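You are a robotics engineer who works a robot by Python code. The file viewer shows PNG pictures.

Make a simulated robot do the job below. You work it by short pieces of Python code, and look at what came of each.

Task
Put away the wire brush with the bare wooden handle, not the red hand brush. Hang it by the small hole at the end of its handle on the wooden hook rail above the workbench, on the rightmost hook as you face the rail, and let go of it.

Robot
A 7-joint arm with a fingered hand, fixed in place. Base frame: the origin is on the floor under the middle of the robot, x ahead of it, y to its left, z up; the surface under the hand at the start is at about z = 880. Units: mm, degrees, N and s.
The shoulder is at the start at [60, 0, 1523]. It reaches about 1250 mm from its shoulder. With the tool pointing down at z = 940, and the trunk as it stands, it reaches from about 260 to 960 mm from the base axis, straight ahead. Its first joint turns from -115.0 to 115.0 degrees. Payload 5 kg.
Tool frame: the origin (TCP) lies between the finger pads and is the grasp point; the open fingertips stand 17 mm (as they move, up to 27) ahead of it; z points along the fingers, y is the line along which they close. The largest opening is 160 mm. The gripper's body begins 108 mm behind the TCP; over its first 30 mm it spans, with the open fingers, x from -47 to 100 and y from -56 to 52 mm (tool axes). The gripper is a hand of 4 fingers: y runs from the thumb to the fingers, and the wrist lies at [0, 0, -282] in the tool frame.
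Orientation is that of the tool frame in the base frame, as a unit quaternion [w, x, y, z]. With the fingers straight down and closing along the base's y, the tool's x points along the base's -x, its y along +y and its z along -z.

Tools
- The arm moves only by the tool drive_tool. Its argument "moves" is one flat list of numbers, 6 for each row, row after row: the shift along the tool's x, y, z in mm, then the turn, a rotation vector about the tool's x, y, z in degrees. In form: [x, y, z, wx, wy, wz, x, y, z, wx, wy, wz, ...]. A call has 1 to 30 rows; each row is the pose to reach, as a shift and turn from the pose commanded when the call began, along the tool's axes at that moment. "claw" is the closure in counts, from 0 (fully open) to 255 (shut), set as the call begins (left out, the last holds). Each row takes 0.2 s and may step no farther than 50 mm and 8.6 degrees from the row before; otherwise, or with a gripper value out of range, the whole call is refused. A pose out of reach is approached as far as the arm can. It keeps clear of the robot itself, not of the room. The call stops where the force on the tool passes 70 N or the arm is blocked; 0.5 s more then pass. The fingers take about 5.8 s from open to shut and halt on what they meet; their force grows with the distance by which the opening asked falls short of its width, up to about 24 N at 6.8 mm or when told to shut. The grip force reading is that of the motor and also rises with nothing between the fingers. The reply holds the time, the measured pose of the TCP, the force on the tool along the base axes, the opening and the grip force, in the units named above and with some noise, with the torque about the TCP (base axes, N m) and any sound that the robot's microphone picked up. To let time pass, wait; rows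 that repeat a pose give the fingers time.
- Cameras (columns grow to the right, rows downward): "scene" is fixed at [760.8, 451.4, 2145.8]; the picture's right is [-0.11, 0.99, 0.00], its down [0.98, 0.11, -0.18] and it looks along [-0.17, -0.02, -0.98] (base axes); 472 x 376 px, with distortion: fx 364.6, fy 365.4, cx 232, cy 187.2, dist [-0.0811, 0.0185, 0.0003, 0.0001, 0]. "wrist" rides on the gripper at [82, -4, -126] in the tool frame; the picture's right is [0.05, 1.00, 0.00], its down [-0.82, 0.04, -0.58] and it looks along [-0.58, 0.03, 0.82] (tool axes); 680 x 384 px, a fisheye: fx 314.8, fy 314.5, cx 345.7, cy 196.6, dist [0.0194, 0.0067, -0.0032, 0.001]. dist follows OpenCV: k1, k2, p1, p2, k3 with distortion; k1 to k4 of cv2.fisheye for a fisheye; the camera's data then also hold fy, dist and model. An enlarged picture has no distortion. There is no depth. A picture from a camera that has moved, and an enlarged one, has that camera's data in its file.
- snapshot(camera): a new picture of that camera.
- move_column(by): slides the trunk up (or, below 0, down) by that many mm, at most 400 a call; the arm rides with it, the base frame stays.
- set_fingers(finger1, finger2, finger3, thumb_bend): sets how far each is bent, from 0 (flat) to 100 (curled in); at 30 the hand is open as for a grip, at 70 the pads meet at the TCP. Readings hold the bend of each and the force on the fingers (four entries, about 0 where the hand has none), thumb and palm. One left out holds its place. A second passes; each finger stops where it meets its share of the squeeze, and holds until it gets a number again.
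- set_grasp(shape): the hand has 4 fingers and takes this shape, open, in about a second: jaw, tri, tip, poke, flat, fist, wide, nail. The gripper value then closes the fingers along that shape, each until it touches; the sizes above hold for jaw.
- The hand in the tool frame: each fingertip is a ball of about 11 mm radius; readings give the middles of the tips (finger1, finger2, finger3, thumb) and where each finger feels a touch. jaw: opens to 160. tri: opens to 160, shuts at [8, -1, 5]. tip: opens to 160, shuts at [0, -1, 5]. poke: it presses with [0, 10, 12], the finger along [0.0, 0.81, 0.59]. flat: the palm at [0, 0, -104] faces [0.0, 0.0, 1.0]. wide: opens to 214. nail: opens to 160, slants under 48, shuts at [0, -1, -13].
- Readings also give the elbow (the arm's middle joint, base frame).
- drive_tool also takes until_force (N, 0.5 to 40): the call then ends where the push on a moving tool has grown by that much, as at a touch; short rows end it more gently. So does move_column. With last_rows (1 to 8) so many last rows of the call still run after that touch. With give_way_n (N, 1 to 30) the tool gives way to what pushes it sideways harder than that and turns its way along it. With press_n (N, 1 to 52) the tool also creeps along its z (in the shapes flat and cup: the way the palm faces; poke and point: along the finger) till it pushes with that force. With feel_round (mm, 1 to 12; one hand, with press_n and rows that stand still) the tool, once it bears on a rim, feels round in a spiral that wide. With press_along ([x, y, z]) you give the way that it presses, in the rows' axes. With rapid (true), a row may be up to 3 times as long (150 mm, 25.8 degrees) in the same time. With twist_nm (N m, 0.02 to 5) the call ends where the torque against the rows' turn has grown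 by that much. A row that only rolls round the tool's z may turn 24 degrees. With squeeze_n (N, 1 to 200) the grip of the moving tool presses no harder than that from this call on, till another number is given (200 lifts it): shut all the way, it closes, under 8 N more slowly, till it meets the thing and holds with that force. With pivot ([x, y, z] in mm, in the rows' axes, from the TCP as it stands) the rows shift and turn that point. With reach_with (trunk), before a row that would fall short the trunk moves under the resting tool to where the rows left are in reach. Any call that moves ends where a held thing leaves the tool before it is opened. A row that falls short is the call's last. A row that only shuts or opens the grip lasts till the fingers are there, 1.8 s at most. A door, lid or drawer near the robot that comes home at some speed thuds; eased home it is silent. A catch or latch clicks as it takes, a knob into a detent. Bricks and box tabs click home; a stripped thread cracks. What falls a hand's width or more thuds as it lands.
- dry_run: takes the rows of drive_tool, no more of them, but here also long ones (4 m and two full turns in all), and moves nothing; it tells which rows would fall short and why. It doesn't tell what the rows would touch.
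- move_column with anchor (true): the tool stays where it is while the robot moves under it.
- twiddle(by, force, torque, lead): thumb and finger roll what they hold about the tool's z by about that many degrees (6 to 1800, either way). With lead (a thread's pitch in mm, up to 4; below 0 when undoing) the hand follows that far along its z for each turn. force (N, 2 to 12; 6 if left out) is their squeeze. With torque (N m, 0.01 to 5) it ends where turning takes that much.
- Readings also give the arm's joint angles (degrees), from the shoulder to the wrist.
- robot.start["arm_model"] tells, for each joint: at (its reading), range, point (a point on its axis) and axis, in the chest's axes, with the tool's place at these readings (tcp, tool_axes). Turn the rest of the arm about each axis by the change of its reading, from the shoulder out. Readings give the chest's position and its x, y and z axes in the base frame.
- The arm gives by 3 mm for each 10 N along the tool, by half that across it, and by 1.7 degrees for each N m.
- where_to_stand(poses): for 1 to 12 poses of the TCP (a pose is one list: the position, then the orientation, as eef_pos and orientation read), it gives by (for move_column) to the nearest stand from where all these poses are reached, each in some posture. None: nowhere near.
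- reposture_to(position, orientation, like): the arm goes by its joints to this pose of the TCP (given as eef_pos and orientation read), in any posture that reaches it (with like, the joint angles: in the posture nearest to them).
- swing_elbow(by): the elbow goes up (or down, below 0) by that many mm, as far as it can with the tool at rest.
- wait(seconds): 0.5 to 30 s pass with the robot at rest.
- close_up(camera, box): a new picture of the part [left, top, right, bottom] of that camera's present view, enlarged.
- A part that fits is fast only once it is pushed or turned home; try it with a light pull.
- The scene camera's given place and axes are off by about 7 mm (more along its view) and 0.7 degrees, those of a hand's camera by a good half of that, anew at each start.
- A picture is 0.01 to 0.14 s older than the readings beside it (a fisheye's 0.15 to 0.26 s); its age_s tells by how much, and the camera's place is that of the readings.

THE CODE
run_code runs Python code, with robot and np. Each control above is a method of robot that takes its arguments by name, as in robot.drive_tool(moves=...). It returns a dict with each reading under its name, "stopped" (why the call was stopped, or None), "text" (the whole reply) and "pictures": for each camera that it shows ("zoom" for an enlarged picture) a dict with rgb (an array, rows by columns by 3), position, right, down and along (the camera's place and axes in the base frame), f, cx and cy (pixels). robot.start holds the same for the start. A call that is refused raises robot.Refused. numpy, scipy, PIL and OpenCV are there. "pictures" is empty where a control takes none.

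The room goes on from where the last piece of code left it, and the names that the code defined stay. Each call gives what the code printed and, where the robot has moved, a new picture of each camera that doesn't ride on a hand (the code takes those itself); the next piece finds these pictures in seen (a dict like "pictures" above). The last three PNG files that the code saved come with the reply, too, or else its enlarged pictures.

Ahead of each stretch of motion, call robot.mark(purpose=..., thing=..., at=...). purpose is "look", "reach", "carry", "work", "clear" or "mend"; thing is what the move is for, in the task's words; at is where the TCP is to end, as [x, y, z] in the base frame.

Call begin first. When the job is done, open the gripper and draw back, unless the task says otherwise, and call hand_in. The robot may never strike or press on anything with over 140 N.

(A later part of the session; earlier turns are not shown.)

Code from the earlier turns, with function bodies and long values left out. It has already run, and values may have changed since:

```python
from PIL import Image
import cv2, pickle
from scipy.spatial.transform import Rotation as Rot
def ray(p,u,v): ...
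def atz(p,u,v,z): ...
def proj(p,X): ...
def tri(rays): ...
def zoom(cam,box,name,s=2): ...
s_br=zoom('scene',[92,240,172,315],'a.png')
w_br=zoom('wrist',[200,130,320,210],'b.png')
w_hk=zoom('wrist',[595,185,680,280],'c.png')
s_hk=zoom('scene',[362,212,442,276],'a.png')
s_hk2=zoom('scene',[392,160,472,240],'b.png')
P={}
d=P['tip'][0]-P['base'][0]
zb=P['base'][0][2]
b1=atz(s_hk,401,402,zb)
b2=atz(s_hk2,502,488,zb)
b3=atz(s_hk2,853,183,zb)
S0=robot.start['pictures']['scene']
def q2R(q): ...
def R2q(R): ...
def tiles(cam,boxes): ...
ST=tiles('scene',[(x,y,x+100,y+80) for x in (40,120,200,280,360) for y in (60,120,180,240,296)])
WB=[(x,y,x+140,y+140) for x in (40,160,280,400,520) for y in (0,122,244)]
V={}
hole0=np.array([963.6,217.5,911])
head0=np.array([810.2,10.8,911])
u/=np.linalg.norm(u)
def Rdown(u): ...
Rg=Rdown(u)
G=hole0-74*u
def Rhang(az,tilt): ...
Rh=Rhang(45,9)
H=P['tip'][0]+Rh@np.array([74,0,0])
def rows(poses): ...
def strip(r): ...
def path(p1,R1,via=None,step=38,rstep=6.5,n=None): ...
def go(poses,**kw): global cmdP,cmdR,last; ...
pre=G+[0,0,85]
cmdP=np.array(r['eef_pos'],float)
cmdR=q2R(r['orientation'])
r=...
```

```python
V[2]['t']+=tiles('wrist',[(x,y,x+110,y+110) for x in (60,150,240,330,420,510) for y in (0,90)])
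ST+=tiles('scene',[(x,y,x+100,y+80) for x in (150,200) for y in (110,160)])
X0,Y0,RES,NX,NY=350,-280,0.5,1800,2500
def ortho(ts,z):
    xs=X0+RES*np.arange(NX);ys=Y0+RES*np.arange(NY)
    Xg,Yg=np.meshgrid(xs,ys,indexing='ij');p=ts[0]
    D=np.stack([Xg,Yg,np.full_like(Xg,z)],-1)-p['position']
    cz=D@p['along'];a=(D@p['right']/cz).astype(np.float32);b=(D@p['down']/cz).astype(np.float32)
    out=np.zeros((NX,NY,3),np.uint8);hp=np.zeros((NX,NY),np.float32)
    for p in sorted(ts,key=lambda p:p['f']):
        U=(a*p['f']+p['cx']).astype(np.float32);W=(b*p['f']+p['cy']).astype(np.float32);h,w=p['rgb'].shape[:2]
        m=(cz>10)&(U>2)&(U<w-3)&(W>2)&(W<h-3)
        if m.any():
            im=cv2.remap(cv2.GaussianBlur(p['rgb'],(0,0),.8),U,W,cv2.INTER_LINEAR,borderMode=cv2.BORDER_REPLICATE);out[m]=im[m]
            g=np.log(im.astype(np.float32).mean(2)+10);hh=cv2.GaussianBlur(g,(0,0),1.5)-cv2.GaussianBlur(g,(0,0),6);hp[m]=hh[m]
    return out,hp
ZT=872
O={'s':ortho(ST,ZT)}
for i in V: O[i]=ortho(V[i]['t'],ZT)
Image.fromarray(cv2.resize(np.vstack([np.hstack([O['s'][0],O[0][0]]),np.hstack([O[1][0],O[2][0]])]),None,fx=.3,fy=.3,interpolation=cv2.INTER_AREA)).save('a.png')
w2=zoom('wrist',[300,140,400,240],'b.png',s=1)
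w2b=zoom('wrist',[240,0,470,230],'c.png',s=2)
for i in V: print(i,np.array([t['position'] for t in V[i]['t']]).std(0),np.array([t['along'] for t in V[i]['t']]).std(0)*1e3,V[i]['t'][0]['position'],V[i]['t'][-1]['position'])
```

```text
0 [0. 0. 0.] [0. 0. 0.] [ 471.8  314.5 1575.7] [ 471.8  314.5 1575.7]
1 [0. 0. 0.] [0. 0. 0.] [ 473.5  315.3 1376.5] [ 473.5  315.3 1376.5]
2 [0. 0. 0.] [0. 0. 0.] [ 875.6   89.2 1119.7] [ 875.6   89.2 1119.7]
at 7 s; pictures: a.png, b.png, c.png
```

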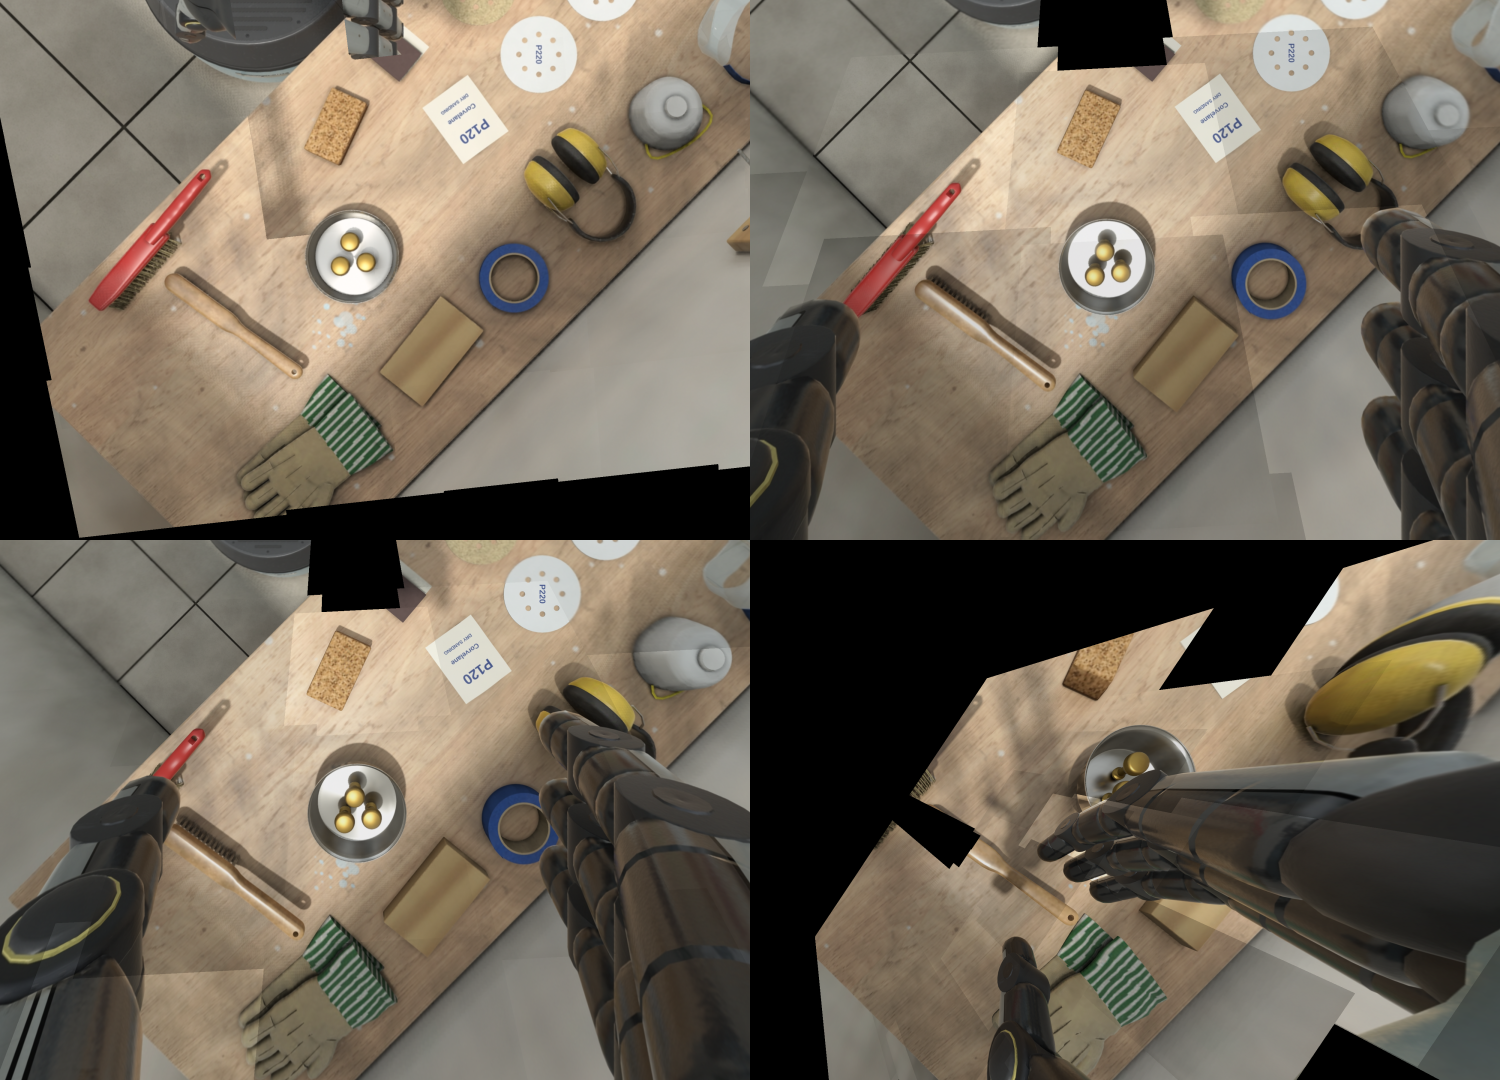

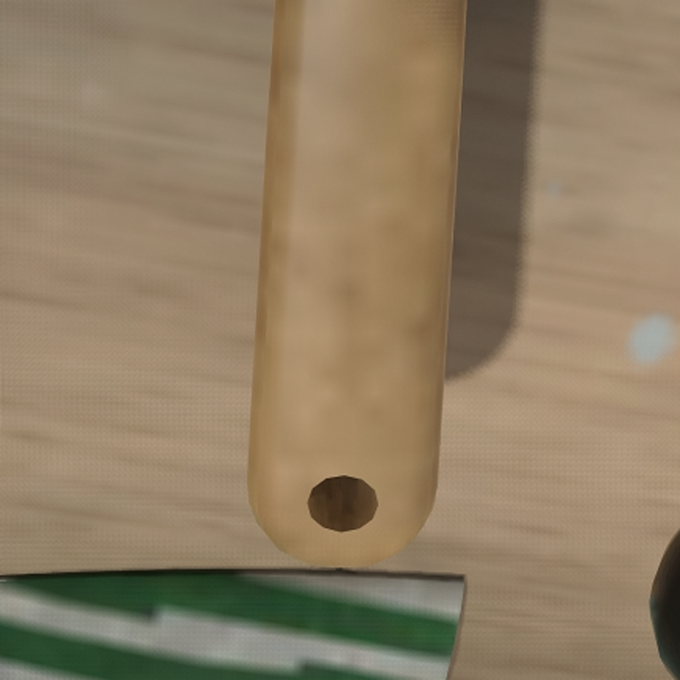

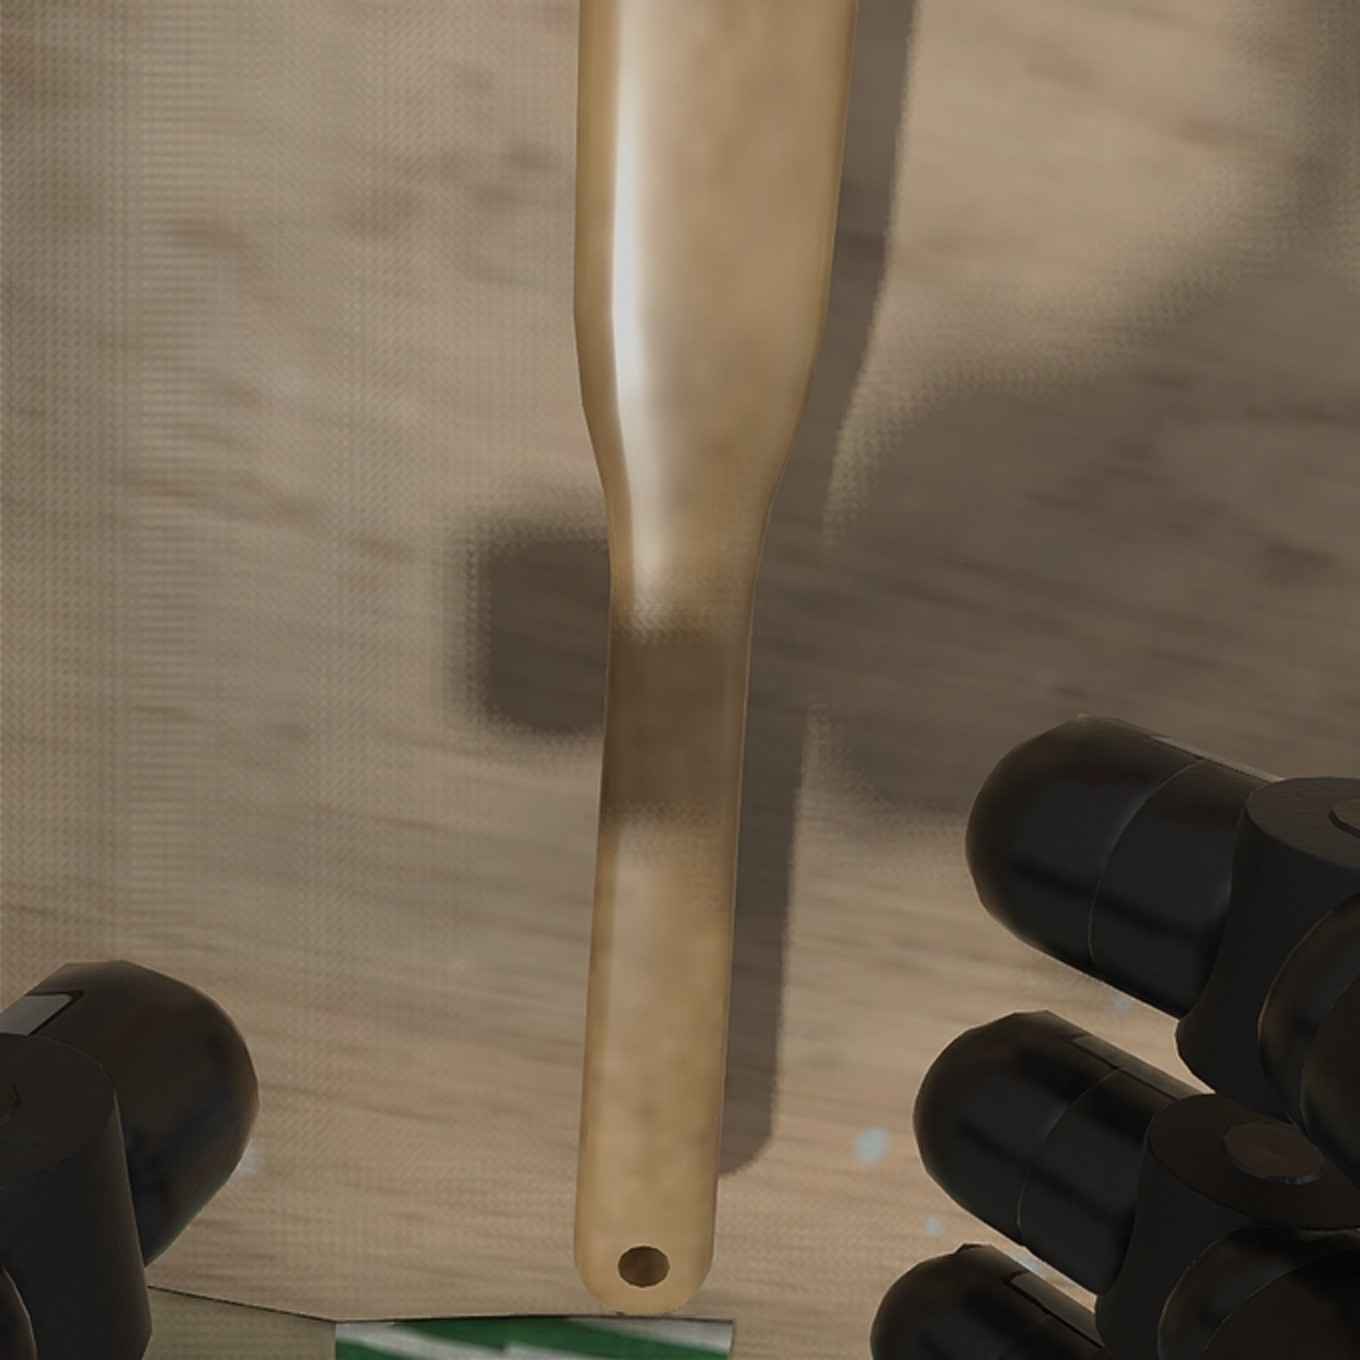

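```python
from scipy.optimize import least_squares
def ontable(X):
    a=(X[0]+X[1])/2**.5;b=(X[1]-X[0])/2**.5
    return 500<a<1090 and b>-845
def match(A,B,h=36,S=40,thr=.6):
    out=[]
    for i in range(h+S,NX-h-S,50):
        for j in range(h+S,NY-h-S,50):
            Xa=np.array([X0+RES*i,Y0+RES*j,ZT])
            if not ontable(Xa): continue
            t=A[1][i-h:i+h+1,j-h:j+h+1];s=B[1][i-h-S:i+h+S+1,j-h-S:j+h+S+1]
            if (t==0).mean()>.01 or (s==0).mean()>.2 or np.abs(t).max()>.16: continue
            c=A[0][i-h:i+h+1,j-h:j+h+1].reshape(-1,3).astype(float).mean(0)
            if c[0]<90 or c[0]-c[2]<15: continue
            m=cv2.matchTemplate(s,t,cv2.TM_CCOEFF_NORMED);_,mx,_,(x,y)=cv2.minMaxLoc(m)
            if mx<thr or min(x,y)<1 or max(x,y)>2*S-1: continue
            g=np.array([m[y+1,x]-m[y-1,x],m[y,x+1]-m[y,x-1]])/2;hxy=(m[y+1,x+1]-m[y+1,x-1]-m[y-1,x+1]+m[y-1,x-1])/4
            Hh=np.array([[m[y+1,x]-2*mx+m[y-1,x],hxy],[hxy,m[y,x+1]-2*mx+m[y,x-1]]]);dd=np.clip(-np.linalg.solve(Hh,g),-1,1)
            out.append((Xa,Xa+RES*np.array([y-S+dd[0],x-S+dd[1],0])))
    return np.array(out)
M={}
for a,b in [('s',0),('s',1),('s',2),(0,1),(0,2),(1,2)]:
    M[a,b]=match(O[a],O[b]);print(a,b,len(M[a,b]),np.median(M[a,b][:,1]-M[a,b][:,0],0) if len(M[a,b]) else '')
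def cam(k): return ST[0] if k=='s' else V[k]['t'][0]
def camR(p): return np.c_[p['right'],p['down'],p['along']]
def corr(x,k):
    p=cam(k);C=camR(p)
    if k=='s': return p['position']+C@x[6:9],Rot.from_rotvec(C@x[9:12],degrees=True).as_matrix()
    e=x[13+6*k:19+6*k]
    return p['position']+C@x[0:3]+e[:3],Rot.from_rotvec(C@x[3:6]+e[3:],degrees=True).as_matrix()
def mres(x):
    out={}
    for (a,b),m in M.items():
        if not len(m): continue
        Q=[]
        for k,X in ((a,m[:,0]),(b,m[:,1])):
            o,R=corr(x,k);d=(X-cam(k)['position'])@R.T;Q.append(o+d*((x[12]-o[2])/d[:,2])[:,None])
        out[a,b]=(Q[0]-Q[1])[:,:2]
    return out
PT={'hole':[('s',ray(s_br,698,652)),(0,ray(w_br,1154,1024)),(2,ray(w2,342.5,503.5))]}
for n,a,b in [('tip',(180,117),(731,479)),('screw',(198,537),(318,662)),('base',(401,402),(692,650))]: PT[n]=[('s',ray(s_hk,*a)),(0,ray(w_hk,*b))]
def cray(x,k,r):
    o,R=corr(x,k);return o,R@r[1]
def res(x):
    r=[x[:3]/2.5,x[3:6]/.3,x[6:9]/[5,5,10],x[9:12]/.5,[(x[12]-875)/15],(x[13:].reshape(-1,6)/[.5,.5,.5,.08,.08,.08]).ravel()]
    for v in mres(x).values():
        n=np.linalg.norm(v,axis=1,keepdims=True)/.4+1e-9;r.append((v/.4*np.sqrt(np.log1p(n*n))/n).ravel())
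    for n,obs in PT.items():
        rs=[cray(x,k,q) for k,q in obs];X,_=tri(rs)
        for o,d in rs: r.append(np.cross(X-o,d)/.25)
    return np.concatenate(r)
x=np.zeros(13+6*len(V));x[12]=872
def solve():
    global x
    x=np.r_[x,np.zeros(13+6*len(V)-len(x))]
    s=least_squares(res,x,max_nfev=80);x=s.x;sd=np.sqrt(np.diag(np.linalg.inv(s.jac.T@s.jac)))
    print('hand',x[:6],'+-',sd[:6]);print('scene',x[6:12],'z',x[12],sd[12]);print(x[13:].reshape(-1,6))
    print({k:round(float(np.median(np.linalg.norm(v,axis=1))),2) for k,v in mres(x).items()})
    for n,obs in PT.items(): print(n,tri([cray(x,k,q) for k,q in obs]))
solve()
```

```text
s 0 462 [-1.59  3.72  0.  ]
s 1 390 [0.11 4.14 0.  ]
s 2 241 [-3.43  7.58  0.  ]
0 1 420 [1.89 0.47 0.  ]
0 2 253 [-2.61  4.56  0.  ]
1 2 216 [-5.36  4.99  0.  ]
hand [ 1.93  0.93  0.68  0.04  0.05 -0.09] +- [1.55 1.71 2.06 0.05 0.12 0.16]
scene [-2.71 -5.72  5.04 -0.17  0.32 -0.22] z 878.879120874843 2.520038523440411
[[ 1.03  0.53 -0.51 -0.04 -0.01  0.02]
 [-0.93 -0.46  0.49 -0.01 -0.06  0.08]
 [-0.04 -0.04  0.03 -0.03  0.08 -0.09]]
{('s', 0): 0.18, ('s', 1): 0.18, ('s', 2): 0.16, (0, 1): 0.14, (0, 2): 0.19, (1, 2): 0.19}
hole (array([958.29, 224.92, 918.96]), [0.1, 0.0, 0.0])
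tip (array([ 652.91,  772.89, 1329.45]), [0.2, 0.2])
screw (array([ 734.7 ,  795.02, 1292.78]), [0.2, 0.2])
base (array([ 703.89,  824.3 , 1318.15]), [0.2, 0.2])
at 7 s; pictures: none, as the robot has not moved
```

```python
def cpic(p,k):
    o,R=corr(x,k);q=dict(p);q['position']=o
    for a in('right','down','along'): q[a]=R@p[a]
    return q
def rect(p,o,ex,ey,xr,yr,res):
    A,B=np.meshgrid(np.arange(xr[0],xr[1],res),np.arange(yr[0],yr[1],res))
    D=o+A[...,None]*ex+B[...,None]*ey-p['position'];cz=D@p['along']
    return cv2.remap(p['rgb'],(D@p['right']/cz*p['f']+p['cx']).astype(np.float32),(D@p['down']/cz*p['f']+p['cy']).astype(np.float32),cv2.INTER_CUBIC)
hole=tri([cray(x,k,q) for k,q in PT['hole']])[0]
he=atz(cpic(s_br,'s'),168,120,912);u=hole-he;u[2]=0;u/=np.linalg.norm(u);print(u,np.degrees(np.arctan2(u[1],u[0])))
v=np.array([-u[1],u[0],0]);o=hole.copy();o[2]=912
ims=[]
for p,k in [(s_br,'s'),(w_br,0),(V[1]['t'][4],1),(w2b,2)]:
    im=rect(cpic(p,k),o,u,v,(-270,30),(-25,45),.2)
    for yy in(-10,0,10): im[int((yy+25)/.2),::6]=(255,0,0)
    for xx in range(-250,1,50): im[::6,int((xx+270)/.2)]=(0,0,255)
    ims.append(im);d=cpic(p,k)['position']-(o-74*u);print(k,d@u/d[2],d@v/d[2])
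Image.fromarray(np.vstack(ims)).save('a.png')
r=robot.close_up(camera='wrist',box=[300,140,400,240]);print(strip(r))
```

```text
[0.59 0.81 0.  ] 53.87541535085526
s 0.10904598966410092 0.24070075219182696
0 -0.20687205276411236 0.6718951534051167
1 -0.29573513245328953 0.9585063312351001
2 -0.401339059227151 -0.05409362428181523
{'stopped': None, 'text': '6.67 times; it has an f, cx and cy of its own', '6.67 times; it has an f, cx and cy of its own': ''}
at 7 s; pictures: a.png
```

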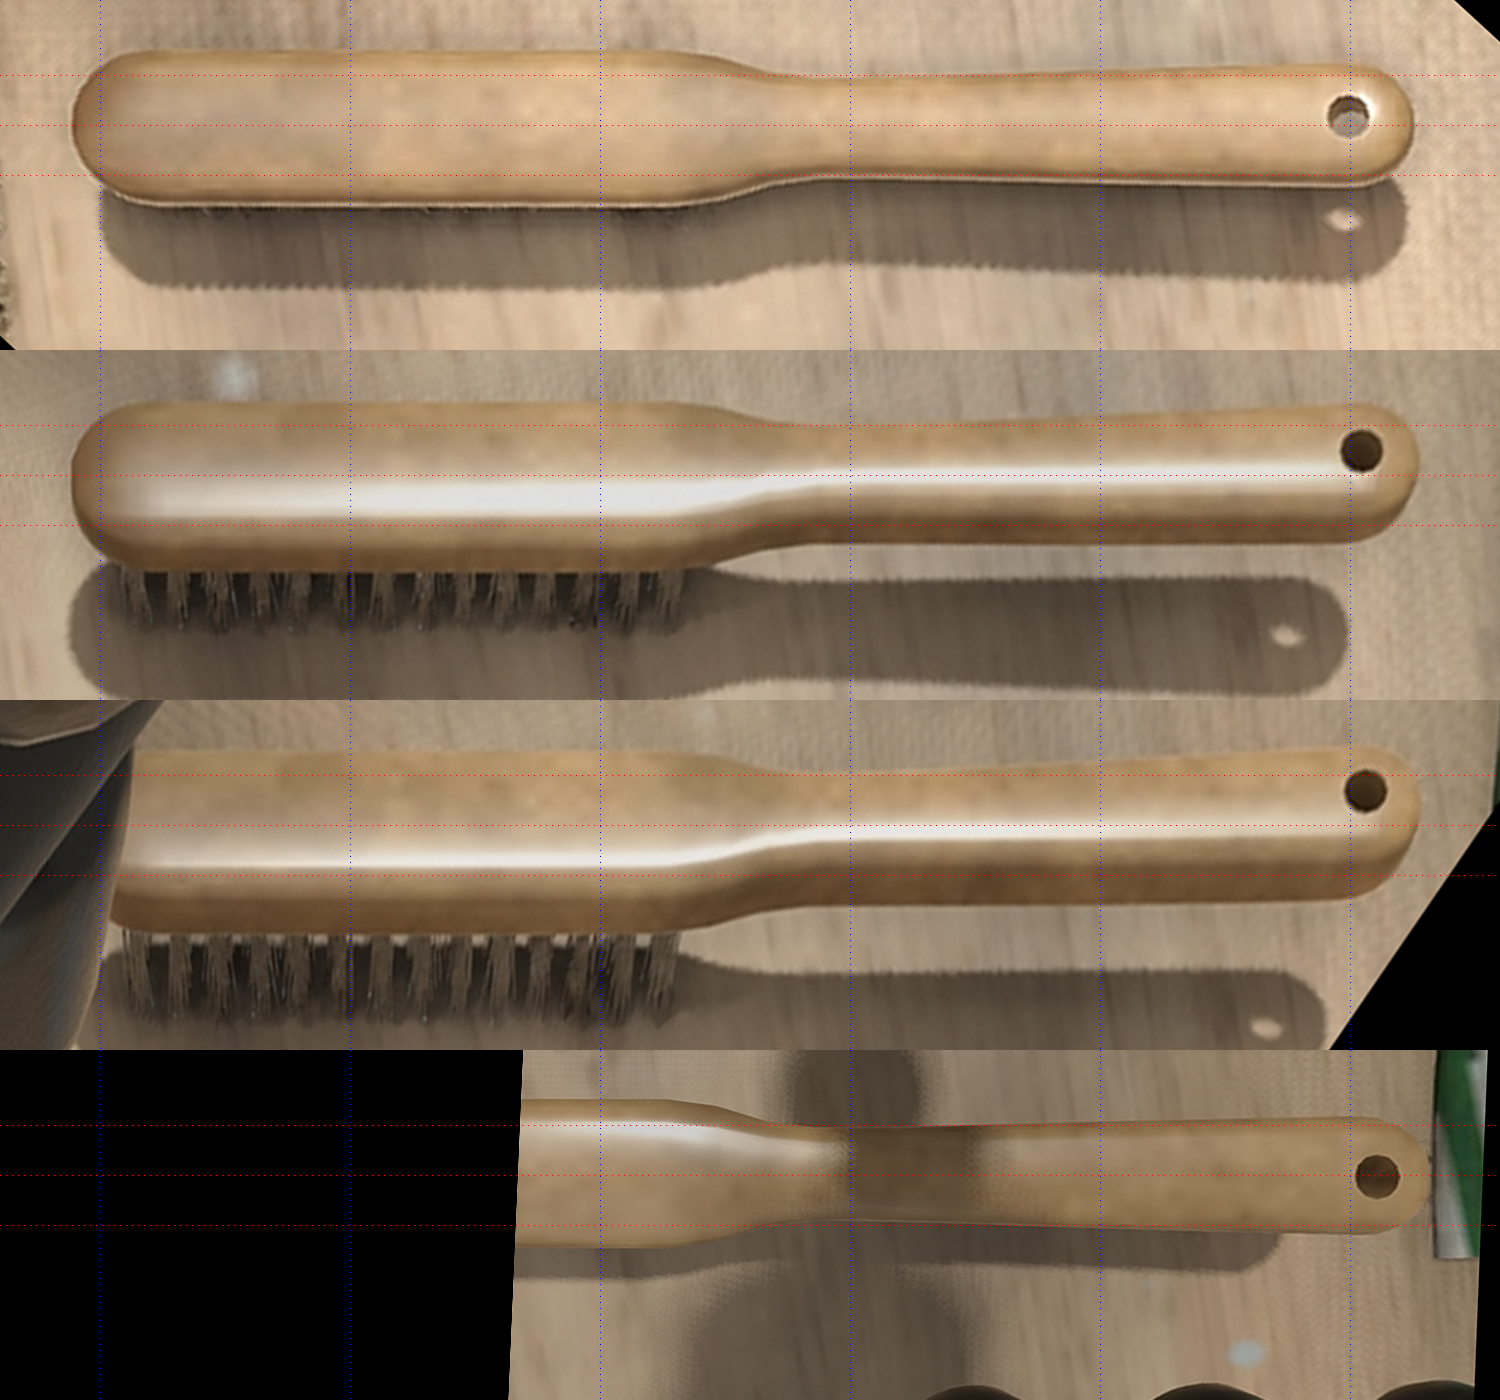

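```python
Rg=Rdown(u);G=hole-74*u+1.2*Rg[:,1];G[2]=914.8
cmdP=np.array([918.1,156.0,995.5]);cmdR=cmdR@Rot.from_rotvec([-.07,.14,-.03],degrees=True).as_matrix()
robot.mark(purpose='reach',thing='wire brush with the bare wooden handle',at=[float(a) for a in G])
r=go(path(G,Rg,step=20),claw=190)
g0=zoom('wrist',[230,90,470,330],'a.png',s=1);g0h=zoom('wrist',[295,245,395,345],'c.png',s=1);rg0=strip(r)
V[3]=dict(r=strip(r),t=tiles('wrist',WB))
if r['stopped'] is None and np.linalg.norm(np.array(r['eef_pos'])-G)<2.5:
    r=go([(G,Rg)],claw=255)
    g1=zoom('wrist',[230,90,470,330],'b.png',s=1);g1h=zoom('wrist',[295,245,395,345],'d.png',s=1);rg1=strip(r)
    Image.fromarray(np.hstack([g0['rgb'],g1['rgb']])).save('a.png');Image.fromarray(np.hstack([g0h['rgb'],g1h['rgb']])).save('b.png')
```

```text
t: 8.5
eef_pos: [912.9, 166.6, 914.2]
orientation: [-0.002, -0.452, 0.892, -0.001]
ft_force: [0.8, 0.9, -0.4]
wrist_torque: [0.06, 0.01, -0.03]
grip_width: 39.8
grip_force: 0.0
shape: jaw
bend: [60.0, 60.0, 60.0, 60.0]
finger forces: [0.0, 0.0, 0.0, 0.0, 0.0, 0.0]
fingertips: [[29.9, 31.2, 7.0], [-0.2, 31.1, 7.3], [-30.1, 31.7, 6.6], [-0.4, -32.1, 4.1]]
joint angles: [-3.4, 71.5, 16.5, 58.2, -20.0, 53.0, -122.6]
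elbow: [545.8, 39.4, 1442.1]
joints allow a turn about the tool's z of: [330.0, -60.0]
trunk travel left (down, up): [-678.0, 312.0]
chest position: [1.2, 0.5, 1322.2]
chest axes: [[1.0, 0.0, 0.0], [0.0, 1.0, -0.0001], [0.0, 0.0001, 1.0]]
cmd [913.7  165.85 914.8 ] rot err [-0.    0.26  0.13]
t: 10.6
eef_pos: [913.0, 166.6, 914.0]
orientation: [-0.002, -0.452, 0.892, -0.001]
ft_force: [-0.7, -1.4, 0.3]
mean force: [0.05, -0.19, -0.03]
wrist_torque: [-0.02, 0.01, 0.0]
grip_width: 0.0
grip_force: 2.7
shape: jaw
bend: [72.0, 70.0, 72.0, 70.0]
finger forces: [0.1, 0.0, 0.0, 0.0, 0.1, 0.0]
fingertips: [[29.9, 5.1, 5.3], [-0.1, 9.0, 6.9], [-30.4, 4.5, 5.5], [-0.5, -11.2, 4.1]]
joint angles: [-3.4, 71.4, 16.5, 58.3, -20.0, 53.0, -122.6]
elbow: [545.8, 39.4, 1442.1]
joints allow a turn about the tool's z of: [330.0, -60.0]
trunk travel left (down, up): [-678.0, 312.0]
chest position: [1.4, 0.5, 1322.2]
chest axes: [[1.0, 0.0, -0.0002], [0.0, 1.0, -0.0001], [0.0002, 0.0001, 1.0]]
cmd [913.7  165.85 914.8 ] rot err [-0.    0.26  0.13]
at 11 s; pictures: scene, d.png, a.png, b.png
```

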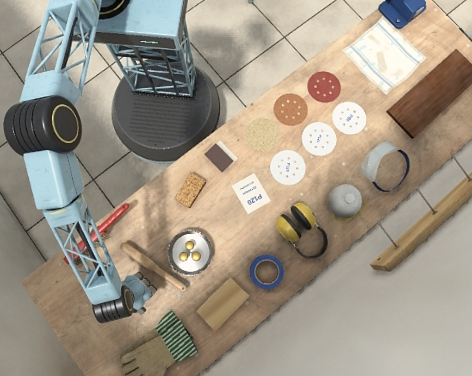

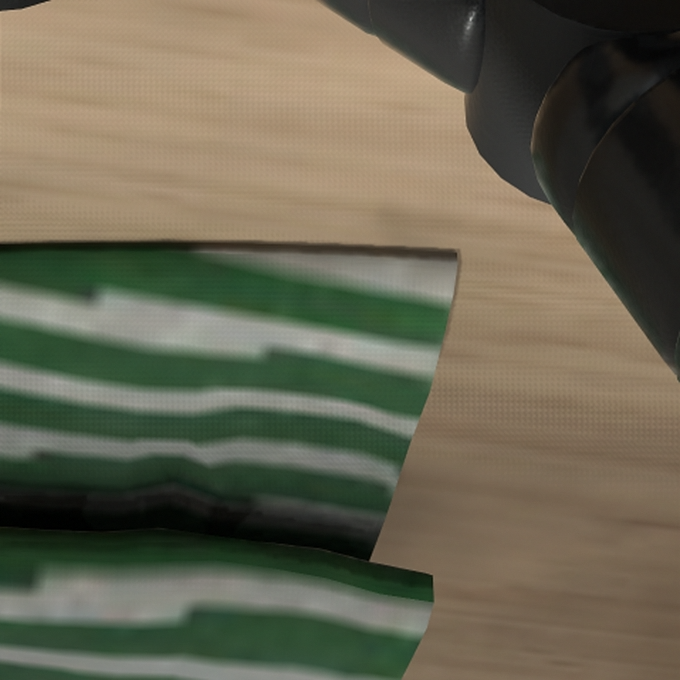

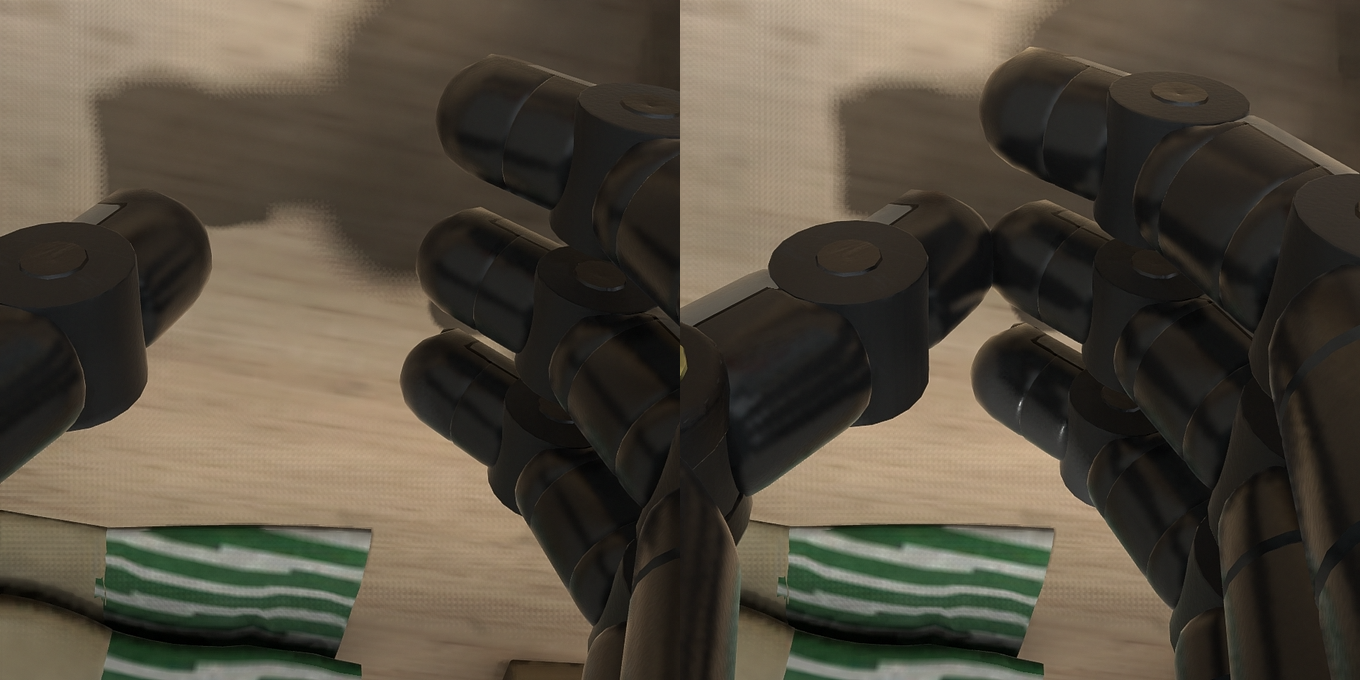

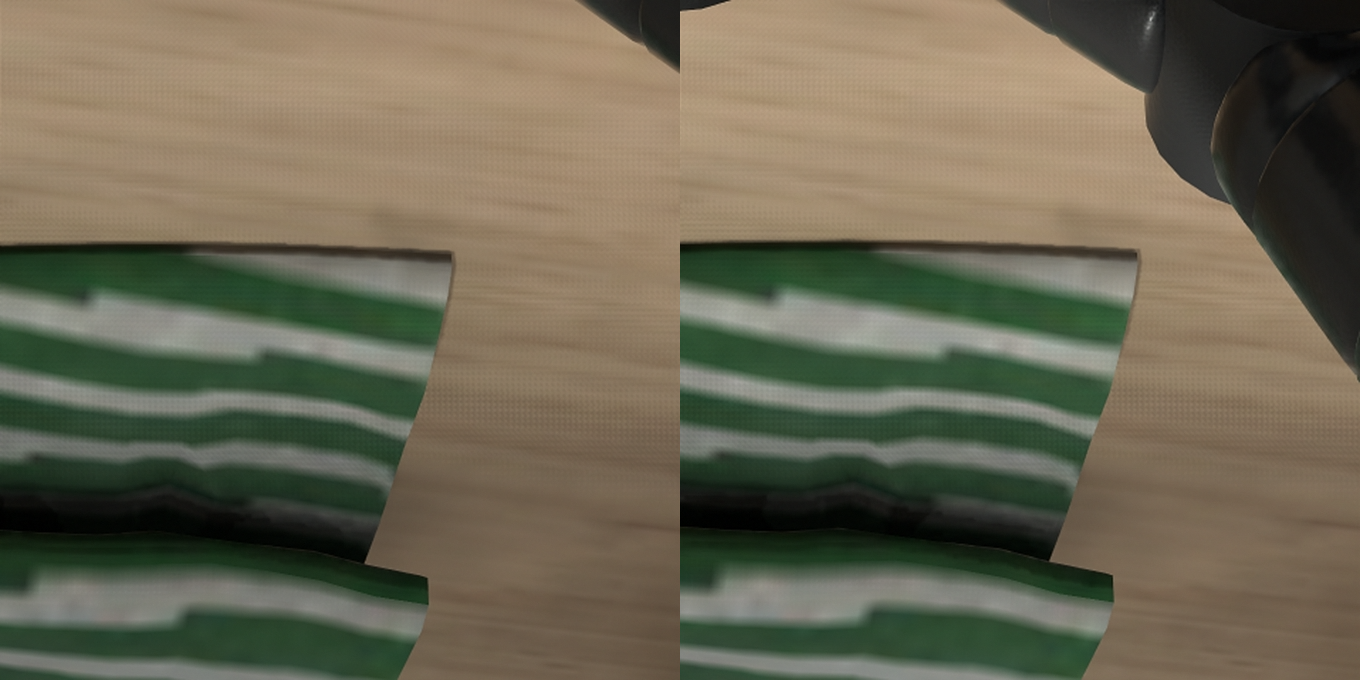

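```python
s2=zoom('scene',[105,220,225,316],'a.png')
s2b=zoom('scene',[116,234,196,298],'c.png')
w=robot.snapshot(camera='wrist')['pictures']['wrist'];Image.fromarray(cv2.resize(w['rgb'],None,fx=2,fy=2,interpolation=cv2.INTER_CUBIC)).save('b.png')
print(rg0['text'])
_p,_R=cmdP,cmdR
cmdP=np.array([918.1,156.0,995.5]);print(np.array(rows(path(G,Rg,step=20))).reshape(-1,6));cmdP=_p
```

```text
t: 8.5
eef_pos: [912.9, 166.6, 914.2]
orientation: [-0.002, -0.452, 0.892, -0.001]
ft_force: [0.8, 0.9, -0.4]
wrist_torque: [0.06, 0.01, -0.03]
grip_width: 39.8
grip_force: 0.0
shape: jaw
bend: [60.0, 60.0, 60.0, 60.0]
finger forces: [0.0, 0.0, 0.0, 0.0, 0.0, 0.0]
fingertips: [[29.9, 31.2, 7.0], [-0.2, 31.1, 7.3], [-30.1, 31.7, 6.6], [-0.4, -32.1, 4.1]]
joint angles: [-3.4, 71.5, 16.5, 58.2, -20.0, 53.0, -122.6]
elbow: [545.8, 39.4, 1442.1]
joints allow a turn about the tool's z of: [330.0, -60.0]
trunk travel left (down, up): [-678.0, 312.0]
chest position: [1.2, 0.5, 1322.2]
chest axes: [[1.0, 0.0, 0.0], [0.0, 1.0, -0.0001], [0.0, 0.0001, 1.0]]
[[-0.57  1.    8.59  0.    0.    0.  ]
 [-1.53  2.67 23.01  0.    0.    0.  ]
 [-2.68  4.68 40.35  0.    0.    0.  ]
 [-3.83  6.69 57.69  0.    0.    0.  ]
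 [-4.79  8.37 72.11  0.    0.    0.  ]
 [-5.36  9.37 80.7   0.    0.    0.  ]]
at 11 s; pictures: a.png, c.png, b.png
```

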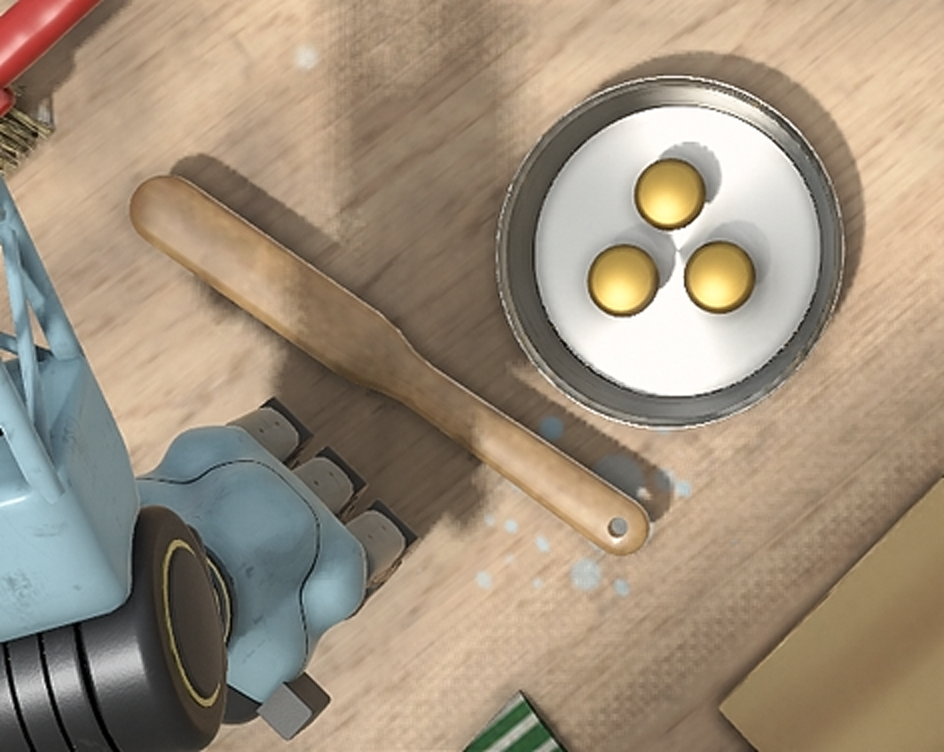

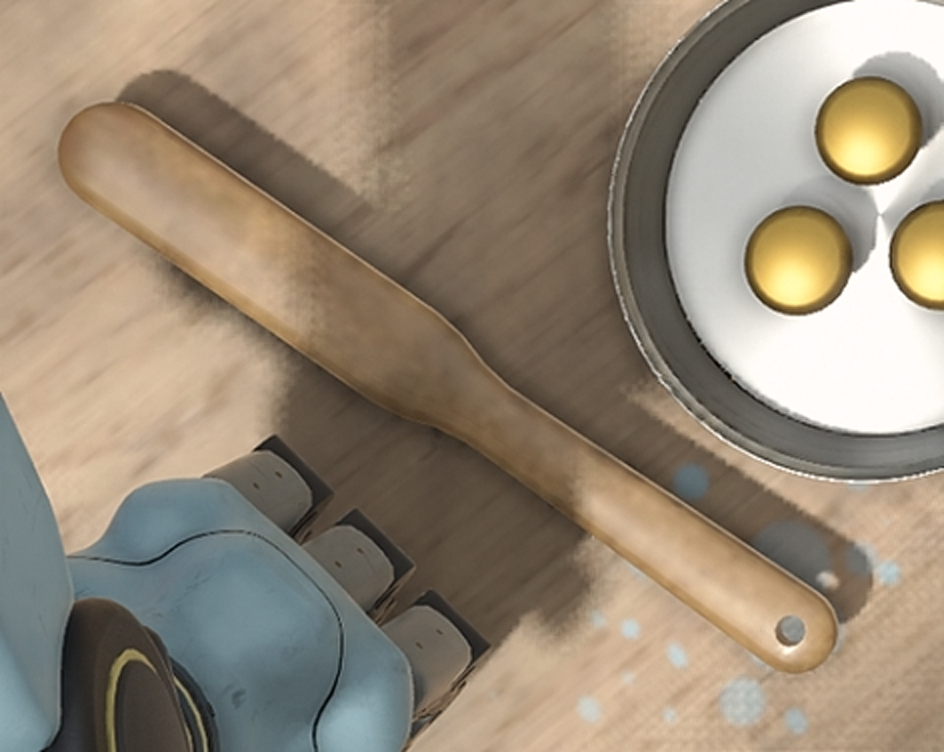

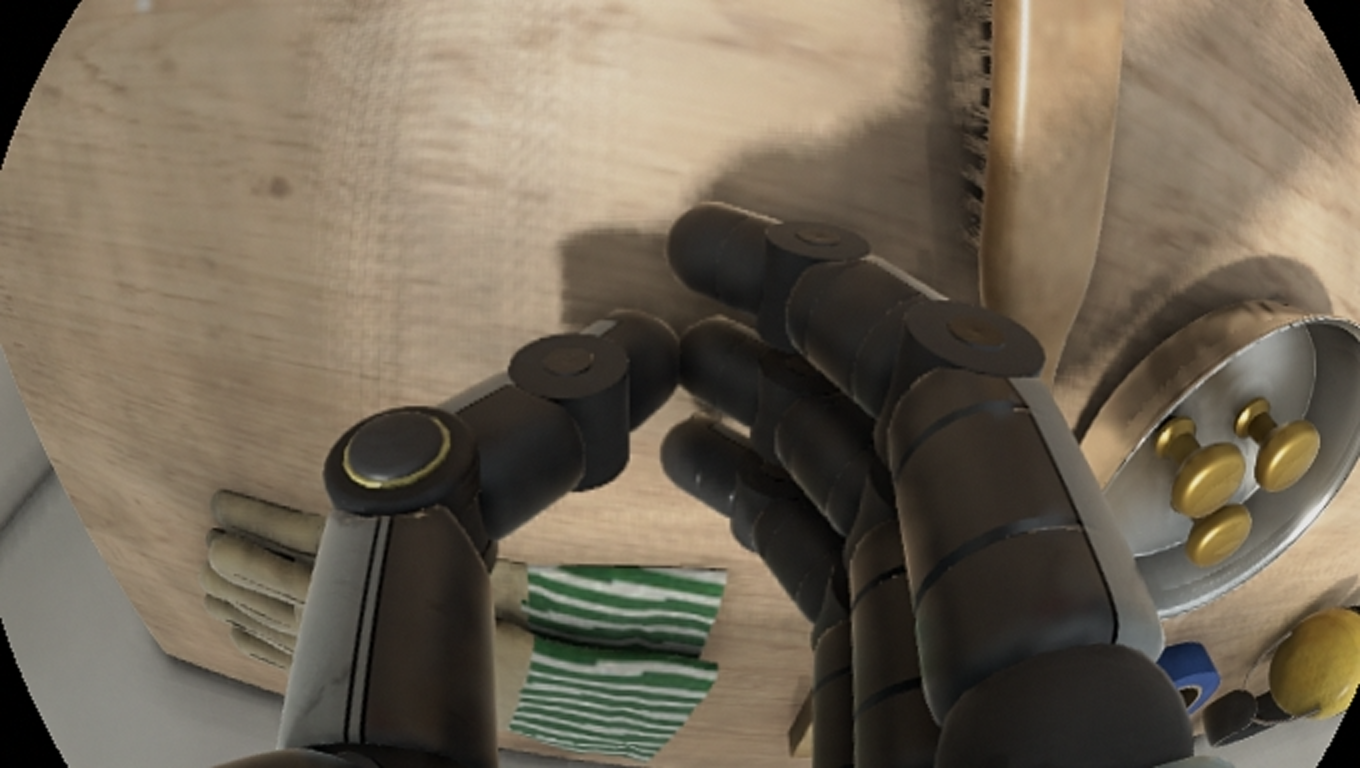

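```python
O[3]=ortho(V[3]['t'],ZT)
for a,b in [('s',3),(0,3),(2,3)]:
    M[a,b]=match(O[a],O[b]);print(a,b,len(M[a,b]))
solve()
c=cpic(s2b,'s');hz=tri([cray(x,k,q) for k,q in PT['hole']])[0][2]
hole=atz(c,790.5,630,hz);he=atz(c,66,122,hz-10.5);u=hole-he;u[2]=0;print(hole,he,np.linalg.norm(u));u/=np.linalg.norm(u);v=np.array([-u[1],u[0],0]);print(np.degrees(np.arctan2(u[1],u[0])))
w3=zoom('wrist',[440,0,600,200],'b.png',s=1)
o=hole.copy();o[2]=hz-9.5;ims=[]
for p,k in [(s2b,'s'),(w3,3)]:
    im=rect(cpic(p,k),o,u,v,(-270,30),(-35,70),.2)
    for yy in(-10,0,10,30,50): im[int((yy+35)/.2),::4]=(255,0,0)
    for xx in range(-250,1,50): im[::4,int((xx+270)/.2)]=(0,0,255)
    ims.append(im)
Image.fromarray(np.vstack(ims)).save('a.png')
c2=cpic(s2,'s');cw=cpic(w,3)
obs=[(c2,p) for p in [(496,255),(845,250),(670,76),(672,429)]]+[(cw,(a/2,b/2)) for a,b in [(1310,315),(1200,372),(1130,450),(1175,612),(1290,555)]]
f=least_squares(lambda q:[np.linalg.norm(atz(p,*uv,q[2])[:2]-q[:2])-q[3] for p,uv in obs],[830,320,910,85]);print('bowl',f.x,f.fun,(f.x[:3]-hole)@u,(f.x[:3]-hole)@v)
```

```text
s 3 92
0 3 125
2 3 119
hand [ 1.68  0.25  0.26  0.03  0.09 -0.11] +- [1.5  1.66 2.04 0.04 0.11 0.16]
scene [-2.83 -6.47  5.15 -0.16  0.32 -0.23] z 878.7093541034369 2.4520139221848782
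[[ 1.02  0.55 -0.53 -0.05  0.    0.01]
 [-0.95 -0.45  0.44 -0.03 -0.05  0.06]
 [-0.48  0.55 -0.07 -0.04  0.07 -0.11]
 [ 0.47 -0.61  0.16  0.06  0.03  0.05]]
{('s', 0): 0.18, ('s', 1): 0.18, ('s', 2): 0.17, (0, 1): 0.14, (0, 2): 0.2, (1, 2): 0.2, ('s', 3): 0.19, (0, 3): 0.21, (2, 3): 0.12}
hole (array([957.59, 224.75, 918.79]), [0.1, 0.0, 0.0])
tip (array([ 652.04,  772.74, 1329.35]), [0.2, 0.2])
screw (array([ 733.84,  794.89, 1292.68]), [0.2, 0.2])
base (array([ 703.02,  824.17, 1318.05]), [0.2, 0.2])
[890.28 310.14 918.79] [773.69  80.83 908.29] 257.25110090123997
63.05074858152238
bowl [771.84 315.87 921.83  75.78] [-2.15  0.41 -2.98  0.7  -0.48  2.88  1.33 -5.62  5.91] -48.57385214357527 108.16920498053375
at 11 s; pictures: b.png, a.png
```

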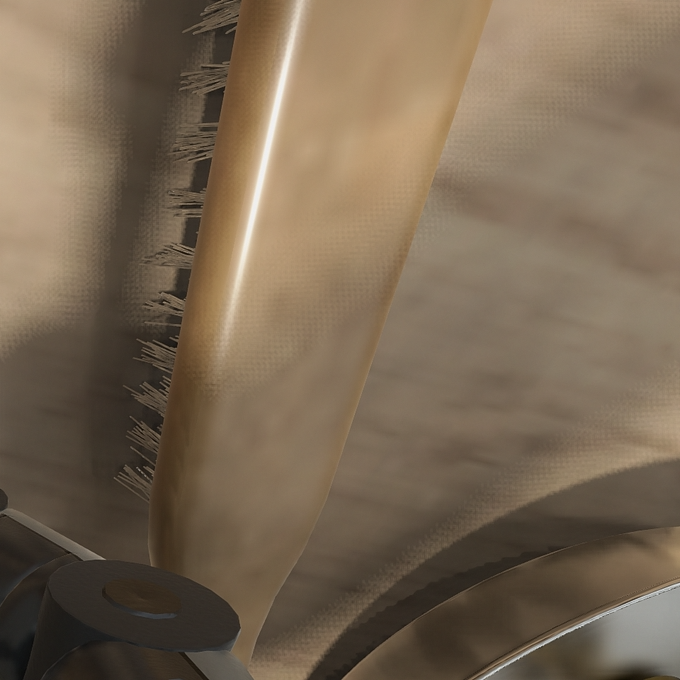

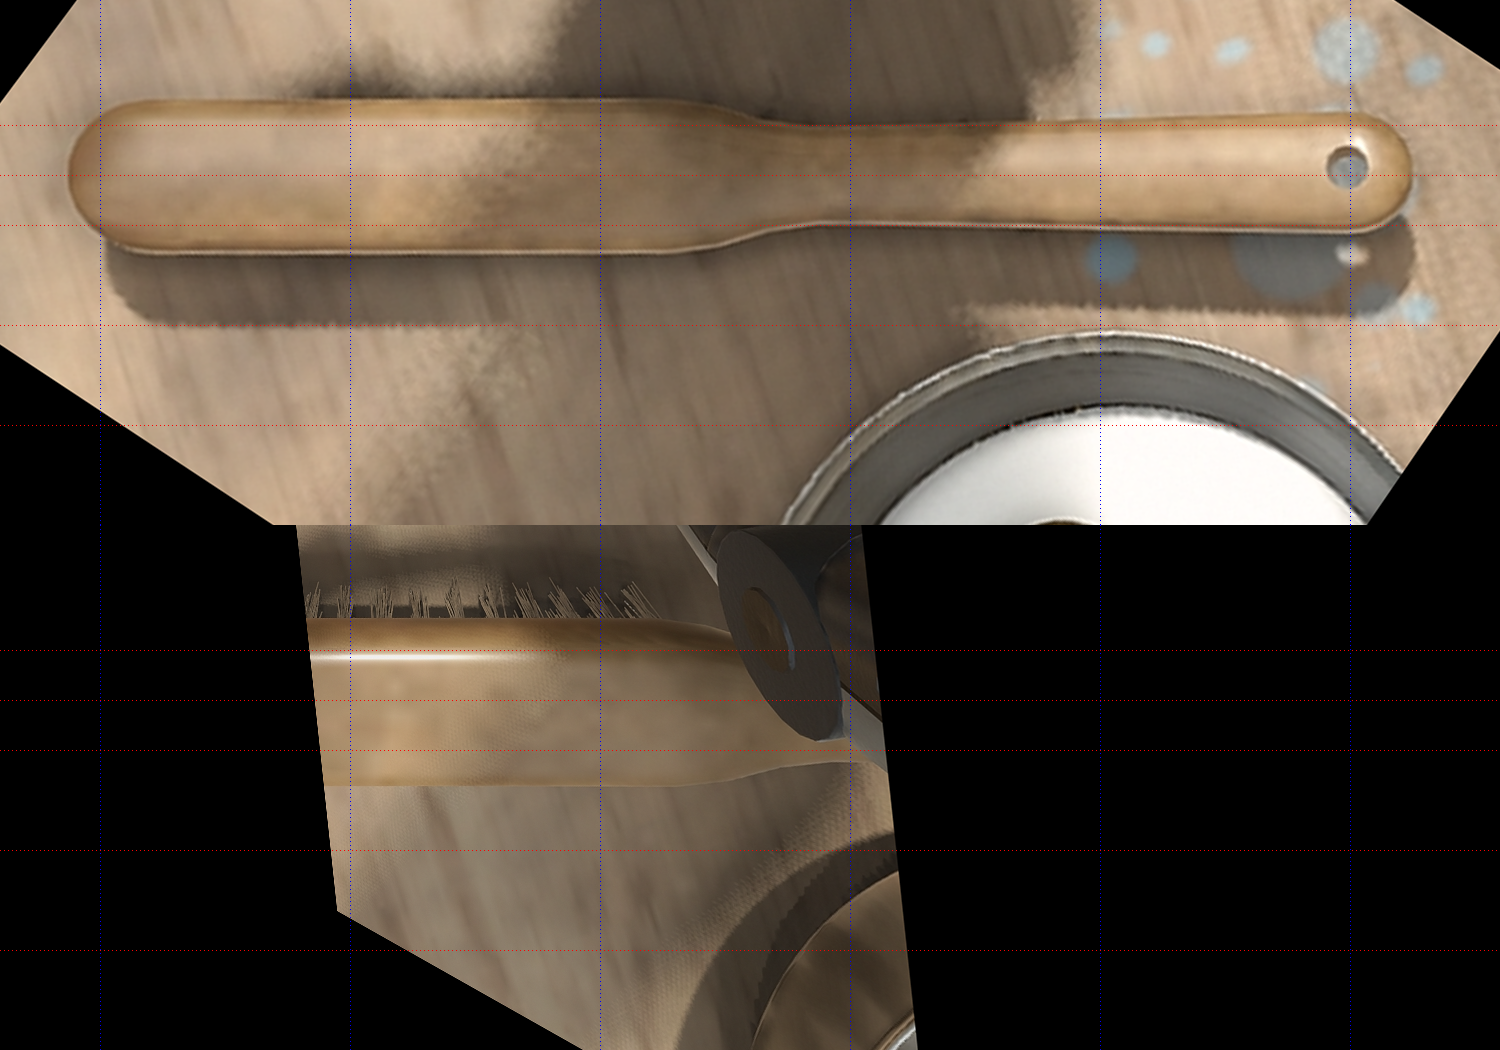

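```python
Rg=Rdown(u);G=hole-167*u+0.6*Rg[:,1];G[2]=913.9
cmdP=np.array([913.2,166.3,914.2]);cmdR=cmdR@Rot.from_rotvec([0,.2,.08],degrees=True).as_matrix()
pre=G+[0,0,50]
robot.mark(purpose='mend',thing='wire brush with the bare wooden handle',at=[float(a) for a in pre])
ps=path(pre,Rg,via=[cmdP+[0,0,85],pre+[0,0,35]],step=24)
print(np.array([p for p,_ in ps]))
r=go(ps,claw=165)
V[4]=dict(r=strip(r),t=tiles('wrist',WB),full=robot.snapshot(camera='wrist')['pictures']['wrist'])
w4=zoom('wrist',[180,0,520,340],'a.png',s=2)
w4h=zoom('wrist',[295,260,395,360],'b.png',s=1)
c=cpic(w4,4);im=w4['rgb'].copy()
for s_ in(-197,-167,-137):
    for t_ in(-15,15):
        X=hole+s_*u+t_*v;X[2]=908.3;cv2.circle(im,tuple(int(a) for a in proj(c,X)),4,(255,0,0),-1)
cv2.circle(im,tuple(int(a) for a in proj(c,hole)),3,(255,0,0),-1);Image.fromarray(im).save('a.png');print(proj(cpic(w4h,4),hole)) if len(x)>=43 else None
```

```text
[[912.13 166.25 928.85]
 [906.41 165.97 948.62]
 [893.61 165.36 967.28]
 [874.47 164.44 980.34]
 [852.8  163.41 985.82]
 [833.65 162.49 984.2 ]
 [820.85 161.87 977.81]
 [815.13 161.6  969.92]
 [814.06 161.55 963.9 ]]
t: 13.0
eef_pos: [814.6, 161.6, 962.8]
orientation: [0.001, -0.522, 0.853, 0.0]
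ft_force: [0.3, -0.4, 0.9]
wrist_torque: [0.01, 0.01, -0.01]
grip_width: 56.5
grip_force: 0.1
shape: jaw
bend: [56.0, 56.0, 56.0, 56.0]
finger forces: [0.0, 0.1, 0.1, 0.0, 0.0, 0.1]
fingertips: [[28.8, 38.2, 5.9], [0.8, 38.7, 5.9], [-30.5, 39.4, 6.4], [0.1, -41.0, 4.4]]
joint angles: [-0.4, 57.6, 18.4, 83.3, -23.0, 42.8, -125.2]
elbow: [500.6, 14.3, 1555.2]
joints allow a turn about the tool's z of: [350.0, -70.0]
trunk travel left (down, up): [-678.0, 312.0]
chest position: [1.2, 0.4, 1322.2]
chest axes: [[1.0, 0.0, 0.0], [0.0, 1.0, 0.0], [0.0, 0.0, 1.0]]
cmd [814.06 161.55 963.9 ] rot err [ 0.06 -0.1   0.12]
Traceback (most recent call last):
  File "code13", line 11, in <module>
    c=cpic(w4,4);im=w4['rgb'].copy()
  File "code9", line 2, in cpic
    o,R=corr(x,k);q=dict(p);q['position']=o
        ~~~~^^^^^
  File "code8", line 30, in corr
    return p['position']+C@x[0:3]+e[:3],Rot.from_rotvec(C@x[3:6]+e[3:],degrees=True).as_matrix()
           ~~~~~~~~~~~~~~~~~~~~~~^~~~~~
ValueError: operands could not be broadcast together with shapes (3,) (0,)
at 13 s; pictures: scene, a.png, b.png
```

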